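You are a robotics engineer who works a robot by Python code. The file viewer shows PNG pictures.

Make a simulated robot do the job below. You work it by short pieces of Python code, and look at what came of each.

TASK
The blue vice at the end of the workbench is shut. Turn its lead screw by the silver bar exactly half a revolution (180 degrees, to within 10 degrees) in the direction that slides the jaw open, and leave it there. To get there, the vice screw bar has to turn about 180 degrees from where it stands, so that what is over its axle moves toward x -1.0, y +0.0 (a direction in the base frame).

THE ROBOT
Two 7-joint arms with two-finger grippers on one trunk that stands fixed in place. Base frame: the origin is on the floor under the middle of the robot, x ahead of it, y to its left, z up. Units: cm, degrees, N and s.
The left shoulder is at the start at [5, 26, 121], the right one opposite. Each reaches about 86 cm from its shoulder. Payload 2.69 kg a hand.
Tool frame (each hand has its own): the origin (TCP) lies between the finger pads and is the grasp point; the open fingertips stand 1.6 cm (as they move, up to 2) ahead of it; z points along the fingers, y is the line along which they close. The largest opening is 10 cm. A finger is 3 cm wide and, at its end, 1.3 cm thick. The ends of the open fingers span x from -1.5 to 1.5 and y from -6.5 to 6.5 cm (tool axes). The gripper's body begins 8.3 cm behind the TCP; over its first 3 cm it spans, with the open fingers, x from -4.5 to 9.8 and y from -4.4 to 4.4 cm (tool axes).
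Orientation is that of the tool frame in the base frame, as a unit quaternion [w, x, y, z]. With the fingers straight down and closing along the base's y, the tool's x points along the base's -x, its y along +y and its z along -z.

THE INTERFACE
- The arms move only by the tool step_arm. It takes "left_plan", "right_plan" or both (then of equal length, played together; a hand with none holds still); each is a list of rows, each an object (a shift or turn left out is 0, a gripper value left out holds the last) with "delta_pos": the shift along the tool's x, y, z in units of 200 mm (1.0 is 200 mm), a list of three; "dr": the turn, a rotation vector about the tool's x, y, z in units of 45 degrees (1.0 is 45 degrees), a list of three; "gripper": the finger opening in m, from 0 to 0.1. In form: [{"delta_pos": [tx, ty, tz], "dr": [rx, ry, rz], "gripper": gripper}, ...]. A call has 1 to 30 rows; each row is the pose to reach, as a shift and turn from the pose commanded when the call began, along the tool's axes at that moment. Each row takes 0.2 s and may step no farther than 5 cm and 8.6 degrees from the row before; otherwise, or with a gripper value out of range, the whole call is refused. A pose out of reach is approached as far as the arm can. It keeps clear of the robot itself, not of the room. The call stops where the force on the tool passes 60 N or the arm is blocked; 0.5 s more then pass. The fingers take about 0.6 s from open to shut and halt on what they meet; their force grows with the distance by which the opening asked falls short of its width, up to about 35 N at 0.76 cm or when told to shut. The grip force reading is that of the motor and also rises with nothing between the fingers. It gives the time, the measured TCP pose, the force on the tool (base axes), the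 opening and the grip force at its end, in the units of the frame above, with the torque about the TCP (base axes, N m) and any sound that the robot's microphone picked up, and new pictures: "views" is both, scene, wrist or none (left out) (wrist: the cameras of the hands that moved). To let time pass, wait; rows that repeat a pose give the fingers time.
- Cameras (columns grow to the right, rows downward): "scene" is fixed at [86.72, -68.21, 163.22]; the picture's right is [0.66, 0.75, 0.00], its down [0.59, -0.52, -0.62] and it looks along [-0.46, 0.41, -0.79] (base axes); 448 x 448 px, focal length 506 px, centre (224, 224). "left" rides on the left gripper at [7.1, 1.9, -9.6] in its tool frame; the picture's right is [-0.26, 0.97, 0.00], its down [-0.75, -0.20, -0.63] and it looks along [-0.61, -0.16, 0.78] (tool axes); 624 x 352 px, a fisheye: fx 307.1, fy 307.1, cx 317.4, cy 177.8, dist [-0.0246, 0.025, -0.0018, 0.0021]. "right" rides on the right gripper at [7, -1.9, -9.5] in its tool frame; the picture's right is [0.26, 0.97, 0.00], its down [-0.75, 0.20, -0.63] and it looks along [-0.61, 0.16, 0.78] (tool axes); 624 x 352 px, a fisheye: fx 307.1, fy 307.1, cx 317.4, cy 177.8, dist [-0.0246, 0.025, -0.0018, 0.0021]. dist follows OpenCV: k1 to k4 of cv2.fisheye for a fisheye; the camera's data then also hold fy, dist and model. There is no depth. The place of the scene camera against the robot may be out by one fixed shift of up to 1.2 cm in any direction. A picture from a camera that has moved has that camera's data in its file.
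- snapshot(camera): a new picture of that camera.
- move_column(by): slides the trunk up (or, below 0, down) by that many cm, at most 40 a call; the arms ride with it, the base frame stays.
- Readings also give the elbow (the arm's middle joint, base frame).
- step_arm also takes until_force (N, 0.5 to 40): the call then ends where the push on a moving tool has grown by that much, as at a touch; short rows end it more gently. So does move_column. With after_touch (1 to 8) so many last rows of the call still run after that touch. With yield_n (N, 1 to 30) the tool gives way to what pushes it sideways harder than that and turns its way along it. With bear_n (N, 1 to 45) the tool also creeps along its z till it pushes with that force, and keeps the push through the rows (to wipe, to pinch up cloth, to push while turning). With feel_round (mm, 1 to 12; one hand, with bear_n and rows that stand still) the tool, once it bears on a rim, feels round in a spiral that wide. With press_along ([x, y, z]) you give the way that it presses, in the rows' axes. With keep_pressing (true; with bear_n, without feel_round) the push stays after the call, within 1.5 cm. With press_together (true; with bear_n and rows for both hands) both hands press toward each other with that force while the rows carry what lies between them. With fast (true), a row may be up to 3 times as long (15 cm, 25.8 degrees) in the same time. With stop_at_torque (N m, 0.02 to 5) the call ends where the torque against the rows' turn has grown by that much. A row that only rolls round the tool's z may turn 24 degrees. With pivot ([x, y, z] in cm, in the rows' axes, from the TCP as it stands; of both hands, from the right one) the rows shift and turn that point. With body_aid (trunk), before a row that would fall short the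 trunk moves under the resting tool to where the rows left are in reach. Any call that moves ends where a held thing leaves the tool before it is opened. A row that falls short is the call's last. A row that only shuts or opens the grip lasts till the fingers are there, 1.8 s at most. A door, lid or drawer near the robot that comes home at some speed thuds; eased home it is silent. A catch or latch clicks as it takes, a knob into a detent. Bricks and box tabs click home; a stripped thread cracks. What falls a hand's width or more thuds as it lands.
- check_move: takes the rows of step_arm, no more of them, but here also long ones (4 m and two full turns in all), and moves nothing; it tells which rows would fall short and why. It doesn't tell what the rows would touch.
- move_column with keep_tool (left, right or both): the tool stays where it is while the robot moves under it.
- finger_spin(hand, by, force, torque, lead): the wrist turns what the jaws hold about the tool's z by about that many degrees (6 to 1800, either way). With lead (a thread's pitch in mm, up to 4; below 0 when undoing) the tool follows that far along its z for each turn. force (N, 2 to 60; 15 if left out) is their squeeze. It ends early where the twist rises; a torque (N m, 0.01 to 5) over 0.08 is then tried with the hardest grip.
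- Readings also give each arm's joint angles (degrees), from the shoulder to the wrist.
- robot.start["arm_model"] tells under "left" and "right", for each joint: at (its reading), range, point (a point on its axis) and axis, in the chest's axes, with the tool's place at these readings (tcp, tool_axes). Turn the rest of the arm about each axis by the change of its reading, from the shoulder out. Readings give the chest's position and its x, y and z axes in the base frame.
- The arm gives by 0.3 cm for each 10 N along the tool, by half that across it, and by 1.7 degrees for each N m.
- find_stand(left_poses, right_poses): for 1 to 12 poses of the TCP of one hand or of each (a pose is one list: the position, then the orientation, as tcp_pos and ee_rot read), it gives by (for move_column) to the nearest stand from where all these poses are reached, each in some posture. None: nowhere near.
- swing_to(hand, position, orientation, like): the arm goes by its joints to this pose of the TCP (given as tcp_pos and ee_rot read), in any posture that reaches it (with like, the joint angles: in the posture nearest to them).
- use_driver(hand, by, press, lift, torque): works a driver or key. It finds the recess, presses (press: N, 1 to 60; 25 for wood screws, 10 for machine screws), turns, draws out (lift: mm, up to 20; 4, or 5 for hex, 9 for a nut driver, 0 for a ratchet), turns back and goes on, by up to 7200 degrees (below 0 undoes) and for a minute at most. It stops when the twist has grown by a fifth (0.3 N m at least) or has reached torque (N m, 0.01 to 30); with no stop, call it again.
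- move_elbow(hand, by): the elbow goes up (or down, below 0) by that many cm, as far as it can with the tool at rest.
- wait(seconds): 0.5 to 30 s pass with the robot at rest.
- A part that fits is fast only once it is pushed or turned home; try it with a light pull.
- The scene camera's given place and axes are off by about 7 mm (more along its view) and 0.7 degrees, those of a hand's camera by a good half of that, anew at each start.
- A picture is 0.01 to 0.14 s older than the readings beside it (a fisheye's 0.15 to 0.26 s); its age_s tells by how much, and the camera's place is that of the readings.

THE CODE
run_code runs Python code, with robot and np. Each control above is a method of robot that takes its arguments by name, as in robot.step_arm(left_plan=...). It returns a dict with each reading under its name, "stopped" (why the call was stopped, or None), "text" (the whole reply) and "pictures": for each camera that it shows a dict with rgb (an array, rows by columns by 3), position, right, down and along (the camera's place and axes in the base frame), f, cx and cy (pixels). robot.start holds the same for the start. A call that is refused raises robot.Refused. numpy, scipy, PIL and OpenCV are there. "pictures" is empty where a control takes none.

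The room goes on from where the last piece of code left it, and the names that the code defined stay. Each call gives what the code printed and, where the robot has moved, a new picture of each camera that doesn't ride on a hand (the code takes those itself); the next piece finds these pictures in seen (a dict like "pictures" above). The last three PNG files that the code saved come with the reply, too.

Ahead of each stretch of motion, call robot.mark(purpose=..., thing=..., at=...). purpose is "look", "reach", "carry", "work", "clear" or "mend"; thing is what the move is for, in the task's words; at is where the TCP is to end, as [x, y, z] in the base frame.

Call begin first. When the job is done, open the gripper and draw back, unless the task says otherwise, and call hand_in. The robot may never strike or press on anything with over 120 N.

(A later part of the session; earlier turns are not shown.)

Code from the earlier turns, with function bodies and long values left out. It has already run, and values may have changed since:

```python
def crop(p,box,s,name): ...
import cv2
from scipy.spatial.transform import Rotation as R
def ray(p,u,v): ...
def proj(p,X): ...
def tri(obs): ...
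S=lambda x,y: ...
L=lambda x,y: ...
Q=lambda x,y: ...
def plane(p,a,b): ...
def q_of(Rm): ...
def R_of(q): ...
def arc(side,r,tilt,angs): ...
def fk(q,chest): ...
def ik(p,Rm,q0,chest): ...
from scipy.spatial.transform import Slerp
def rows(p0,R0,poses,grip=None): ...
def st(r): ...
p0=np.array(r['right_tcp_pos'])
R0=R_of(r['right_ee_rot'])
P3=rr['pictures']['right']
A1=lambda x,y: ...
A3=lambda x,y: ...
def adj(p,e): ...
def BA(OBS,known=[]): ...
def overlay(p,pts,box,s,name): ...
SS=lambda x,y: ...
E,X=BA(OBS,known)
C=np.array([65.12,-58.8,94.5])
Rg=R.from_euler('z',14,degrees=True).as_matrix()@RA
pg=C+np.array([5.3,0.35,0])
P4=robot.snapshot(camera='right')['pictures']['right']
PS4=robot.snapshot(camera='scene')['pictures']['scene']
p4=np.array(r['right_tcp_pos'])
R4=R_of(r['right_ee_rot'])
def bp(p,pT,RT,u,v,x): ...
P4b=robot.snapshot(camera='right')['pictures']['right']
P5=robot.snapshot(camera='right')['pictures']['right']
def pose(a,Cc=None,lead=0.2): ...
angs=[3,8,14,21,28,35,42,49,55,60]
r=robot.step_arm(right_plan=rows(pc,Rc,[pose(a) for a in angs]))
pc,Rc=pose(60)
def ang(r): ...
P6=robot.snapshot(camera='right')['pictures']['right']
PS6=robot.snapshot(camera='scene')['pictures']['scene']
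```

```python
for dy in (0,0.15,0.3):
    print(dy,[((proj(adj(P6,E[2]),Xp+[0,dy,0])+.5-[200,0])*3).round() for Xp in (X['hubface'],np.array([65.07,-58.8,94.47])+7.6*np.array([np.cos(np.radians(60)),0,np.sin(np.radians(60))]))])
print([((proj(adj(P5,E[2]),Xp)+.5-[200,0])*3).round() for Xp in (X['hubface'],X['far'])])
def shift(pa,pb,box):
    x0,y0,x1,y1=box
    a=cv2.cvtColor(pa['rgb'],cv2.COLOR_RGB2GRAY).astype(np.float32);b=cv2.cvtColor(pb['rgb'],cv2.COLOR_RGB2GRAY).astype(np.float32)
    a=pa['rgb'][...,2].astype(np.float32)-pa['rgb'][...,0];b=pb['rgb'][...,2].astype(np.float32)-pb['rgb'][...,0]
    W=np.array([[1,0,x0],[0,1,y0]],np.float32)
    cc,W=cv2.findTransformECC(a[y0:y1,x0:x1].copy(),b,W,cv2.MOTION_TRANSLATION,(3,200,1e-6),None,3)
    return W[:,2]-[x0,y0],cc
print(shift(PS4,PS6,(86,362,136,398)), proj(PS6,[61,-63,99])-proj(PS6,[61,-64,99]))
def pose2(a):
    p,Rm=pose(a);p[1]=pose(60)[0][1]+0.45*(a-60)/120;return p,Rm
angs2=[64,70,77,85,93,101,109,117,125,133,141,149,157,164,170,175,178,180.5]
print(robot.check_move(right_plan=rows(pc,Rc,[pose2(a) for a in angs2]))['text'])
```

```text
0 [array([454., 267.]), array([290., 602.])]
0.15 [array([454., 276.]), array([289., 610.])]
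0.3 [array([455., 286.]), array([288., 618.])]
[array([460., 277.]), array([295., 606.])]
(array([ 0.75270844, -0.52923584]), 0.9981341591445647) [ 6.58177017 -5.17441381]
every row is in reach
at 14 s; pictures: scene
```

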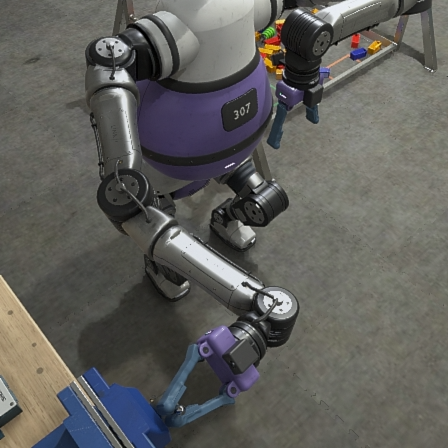

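```python
def pose2(a):
    p,Rm=pose(a);p[1]=pose(60)[0][1]+0.27*(a-60)/120;return p,Rm
angs2=[64,70,77,85,93,101,109,117,125,133,141,149,157,164,170,175,179,181]
robot.mark(purpose='work',thing='silver bar of the vice screw',at=[float(x) for x in pose2(181)[0]])
r=robot.step_arm(right_plan=rows(pc,Rc,[pose2(a) for a in angs2]))
print(r['text']);pc,Rc=pose2(181);print(pc,ang(r))
P7=robot.snapshot(camera='right')['pictures']['right']
PS7=robot.snapshot(camera='scene')['pictures']['scene']
pts=[X[k]+[0,0.32,0] for k in ('near','hubface','far')]
overlay(adj(P7,E[2]),pts,(200,0,500,260),3,'b.png')
overlay(adj(PS7,E[0]),pts,(60,328,240,448),6,'c.png')
```

```text
t: 18.3
left_tcp_pos: [37.34, -5.1, 94.01]
left_ee_rot: [0.0, 0.0, 1.0, 0.001]
left_wrist_force: [-0.1, -0.1, -0.3]
left_ft_torque: [-0.02, 0.02, -0.02]
left_finger_gap: 9.98
left_grasp_force: 0.1
left_joint angles: [108.9, 5.2, -86.1, 95.2, -70.7, 93.6, -88.6]
left_elbow: [36.16, 26.87, 112.09]
right_tcp_pos: [59.68, -58.49, 94.53]
right_ee_rot: [0.702, 0.702, -0.09, -0.082]
right_wrist_force: [1.4, -10.7, 2.3]
right_ft_torque: [0.04, -0.07, 0.1]
right_finger_gap: 0.22
right_grasp_force: 28.3
right_joint angles: [64.5, 25.7, -33.7, 46.5, -51.7, -107.2, 168.4]
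right_elbow: [32.84, -39.3, 89.52]
right joints allow a turn about the tool's z of: [0.0, -350.0]
trunk travel left (down, up): [-6.8, 25.5]
chest position: [-0.04, 0.01, 101.04]
chest axes: [[1.0, 0.0, 0.0002], [0.0, 1.0, 0.001], [-0.0002, -0.001, 1.0]]
[ 59.82080722 -58.11108333  94.40750225] [-0.000e+00  1.794e+02 -1.000e-01]
at 18 s; pictures: scene, b.png, c.png
```

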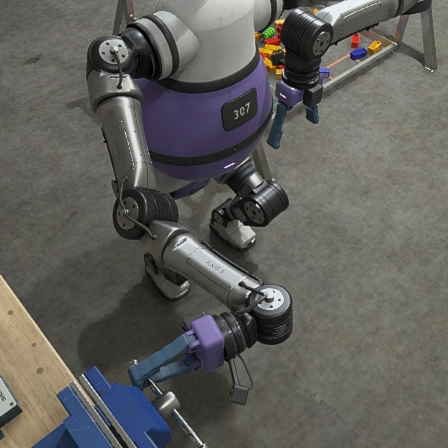

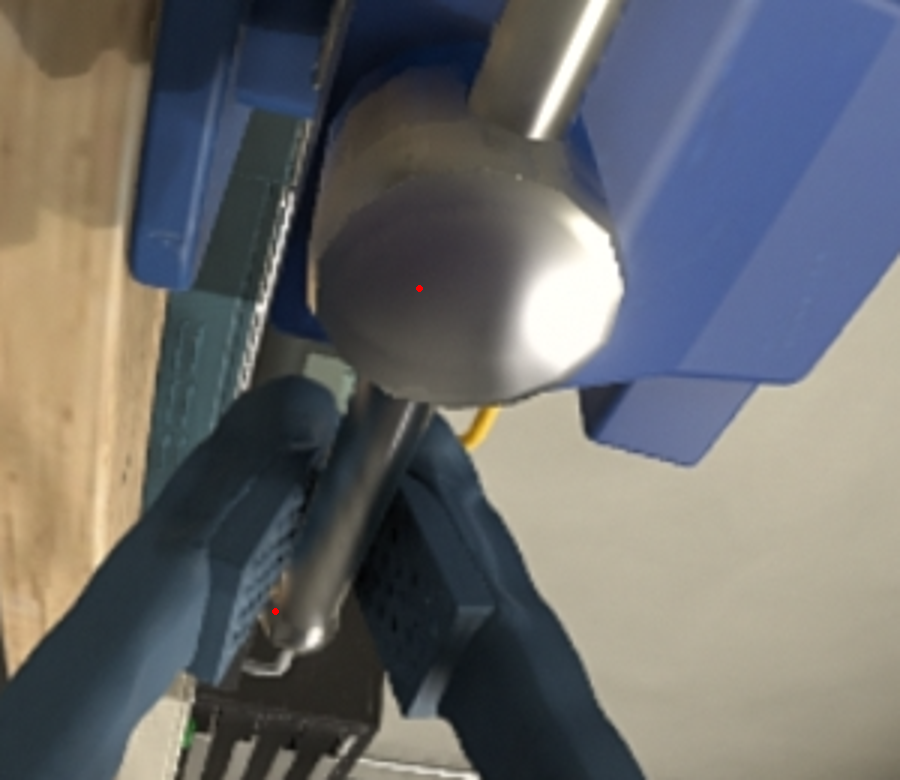

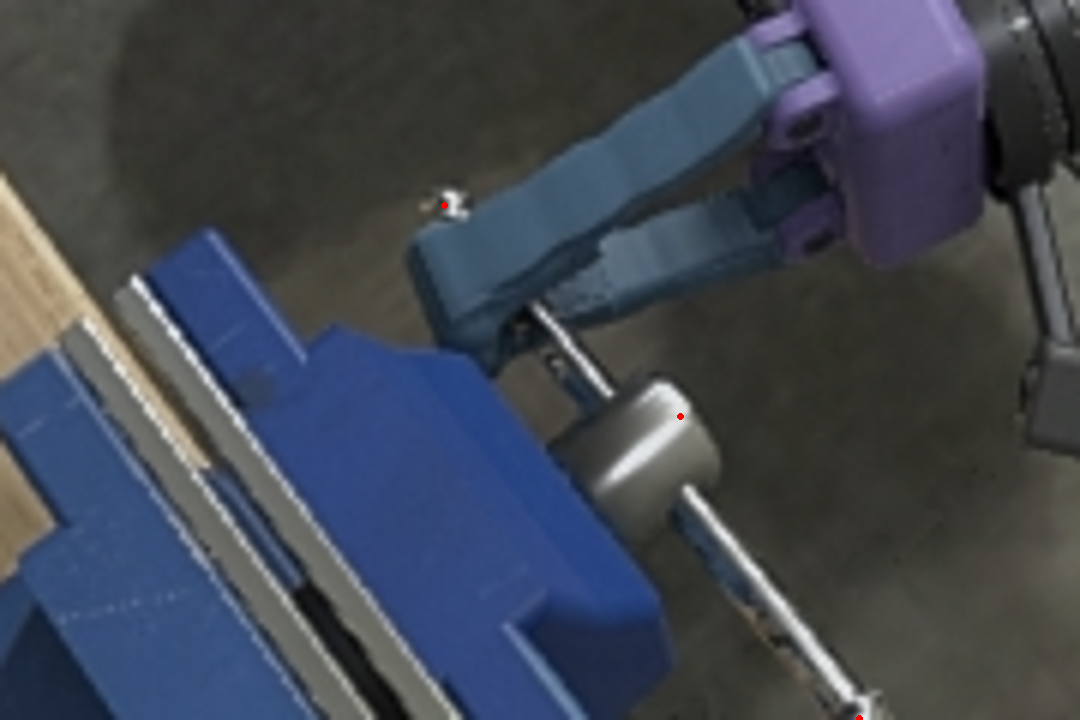

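```python
n=6;ss=(1-np.cos(np.pi*np.arange(1,n+1)/n))/2
pe=pc+np.array([-1.0,11,0]);Re=R.from_euler('z',14,degrees=True).as_matrix()@Rc
sl=Slerp([0,1],R.from_matrix([Rc,Re]))
plan=[{'gripper':0.05}]+rows(pc,Rc,[(pc+(pe-pc)*s,sl(s).as_matrix()) for s in ss],grip=0.05+0.04*ss)
t=robot.check_move(right_plan=plan)['text'];print(t)
if 'every row' in t:
    robot.mark(purpose='clear',thing='silver bar of the vice screw',at=[float(x) for x in pe])
    r=robot.step_arm(right_plan=plan);print(r['text'])
    P8=robot.snapshot(camera='right')['pictures']['right']
    PS8=robot.snapshot(camera='scene')['pictures']['scene']
    overlay(adj(P8,E[2]),pts,(0,0,624,352),2,'b.png')
    overlay(adj(PS8,E[0]),pts,(60,328,240,448),6,'c.png')
```

```text
every row is in reach
t: 21.4
left_tcp_pos: [37.41, -4.95, 93.97]
left_ee_rot: [0.0, 0.0, 1.0, 0.001]
left_wrist_force: [0.2, -0.8, -0.3]
left_ft_torque: [0.02, 0.0, 0.0]
left_finger_gap: 9.98
left_grasp_force: 0.1
left_joint angles: [108.9, 5.2, -86.1, 95.2, -70.7, 93.5, -88.5]
left_elbow: [36.16, 26.87, 112.09]
right_tcp_pos: [58.97, -47.04, 94.41]
right_ee_rot: [0.703, 0.711, -0.005, 0.002]
right_wrist_force: [0.6, 0.9, -0.5]
right_ft_torque: [-0.04, -0.01, -0.04]
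right_finger_gap: 8.98
right_grasp_force: 0.1
right_joint angles: [48.6, 12.6, -16.6, 74.1, -72.6, -102.5, 151.6]
right_elbow: [30.66, -32.9, 81.13]
right joints allow a turn about the tool's z of: [20.0, -330.0]
trunk travel left (down, up): [-6.8, 25.4]
chest position: [-0.01, 0.08, 101.02]
chest axes: [[1.0, 0.0, -0.0002], [0.0, 1.0, 0.0001], [0.0002, -0.0001, 1.0]]
at 21 s; pictures: scene, b.png, c.png
```

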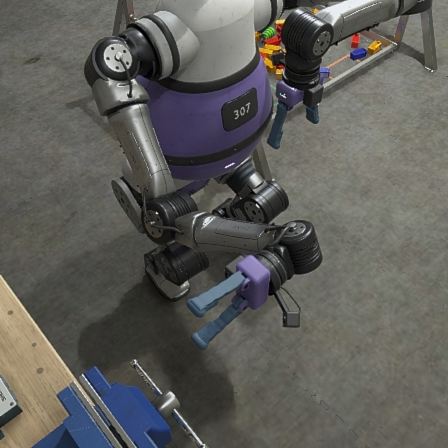

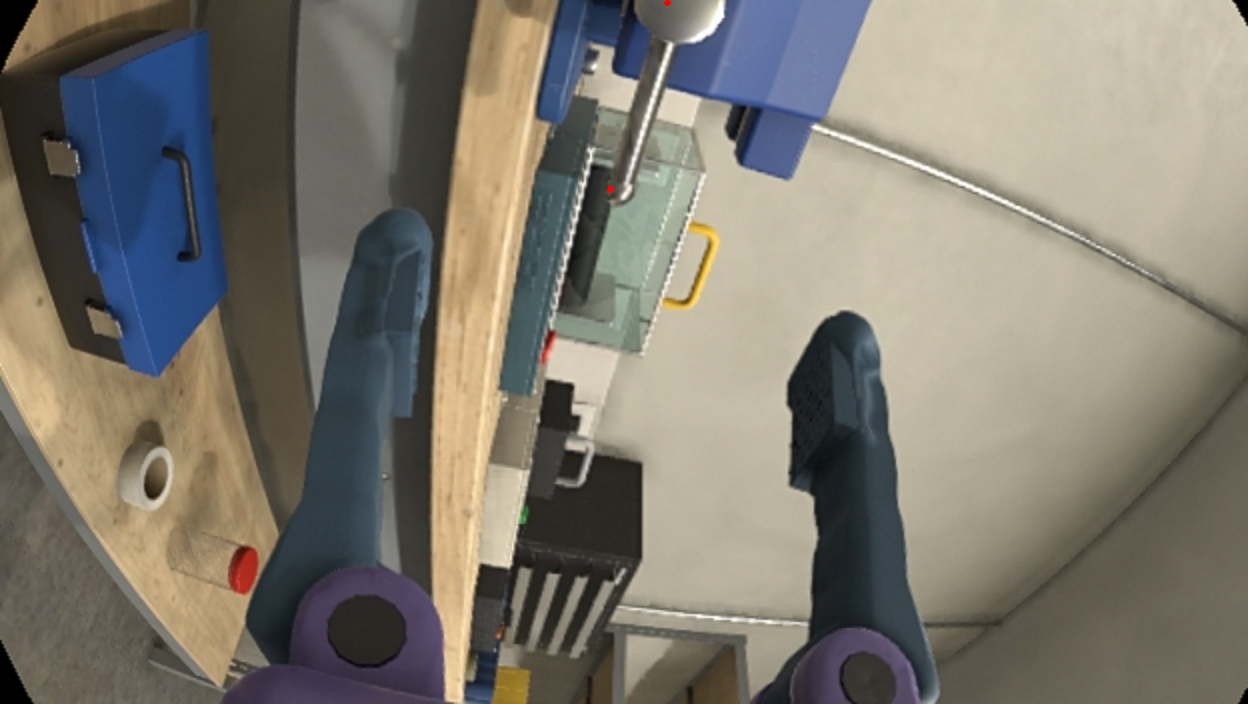

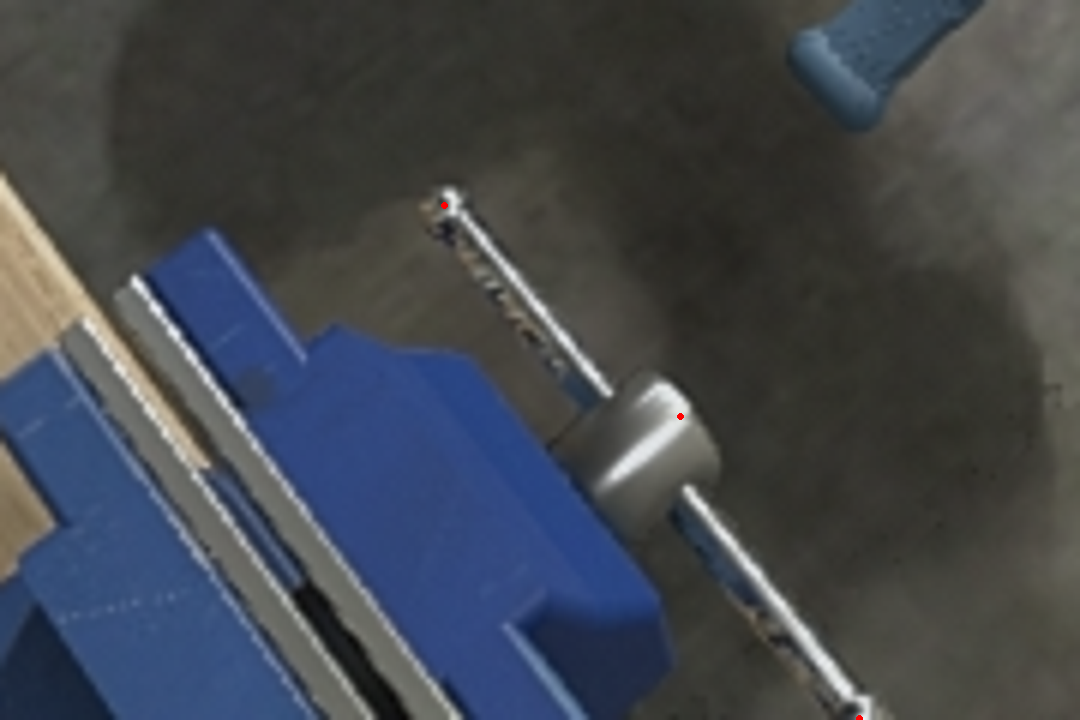

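Request:
hand_in()

```text
Handed in.
```

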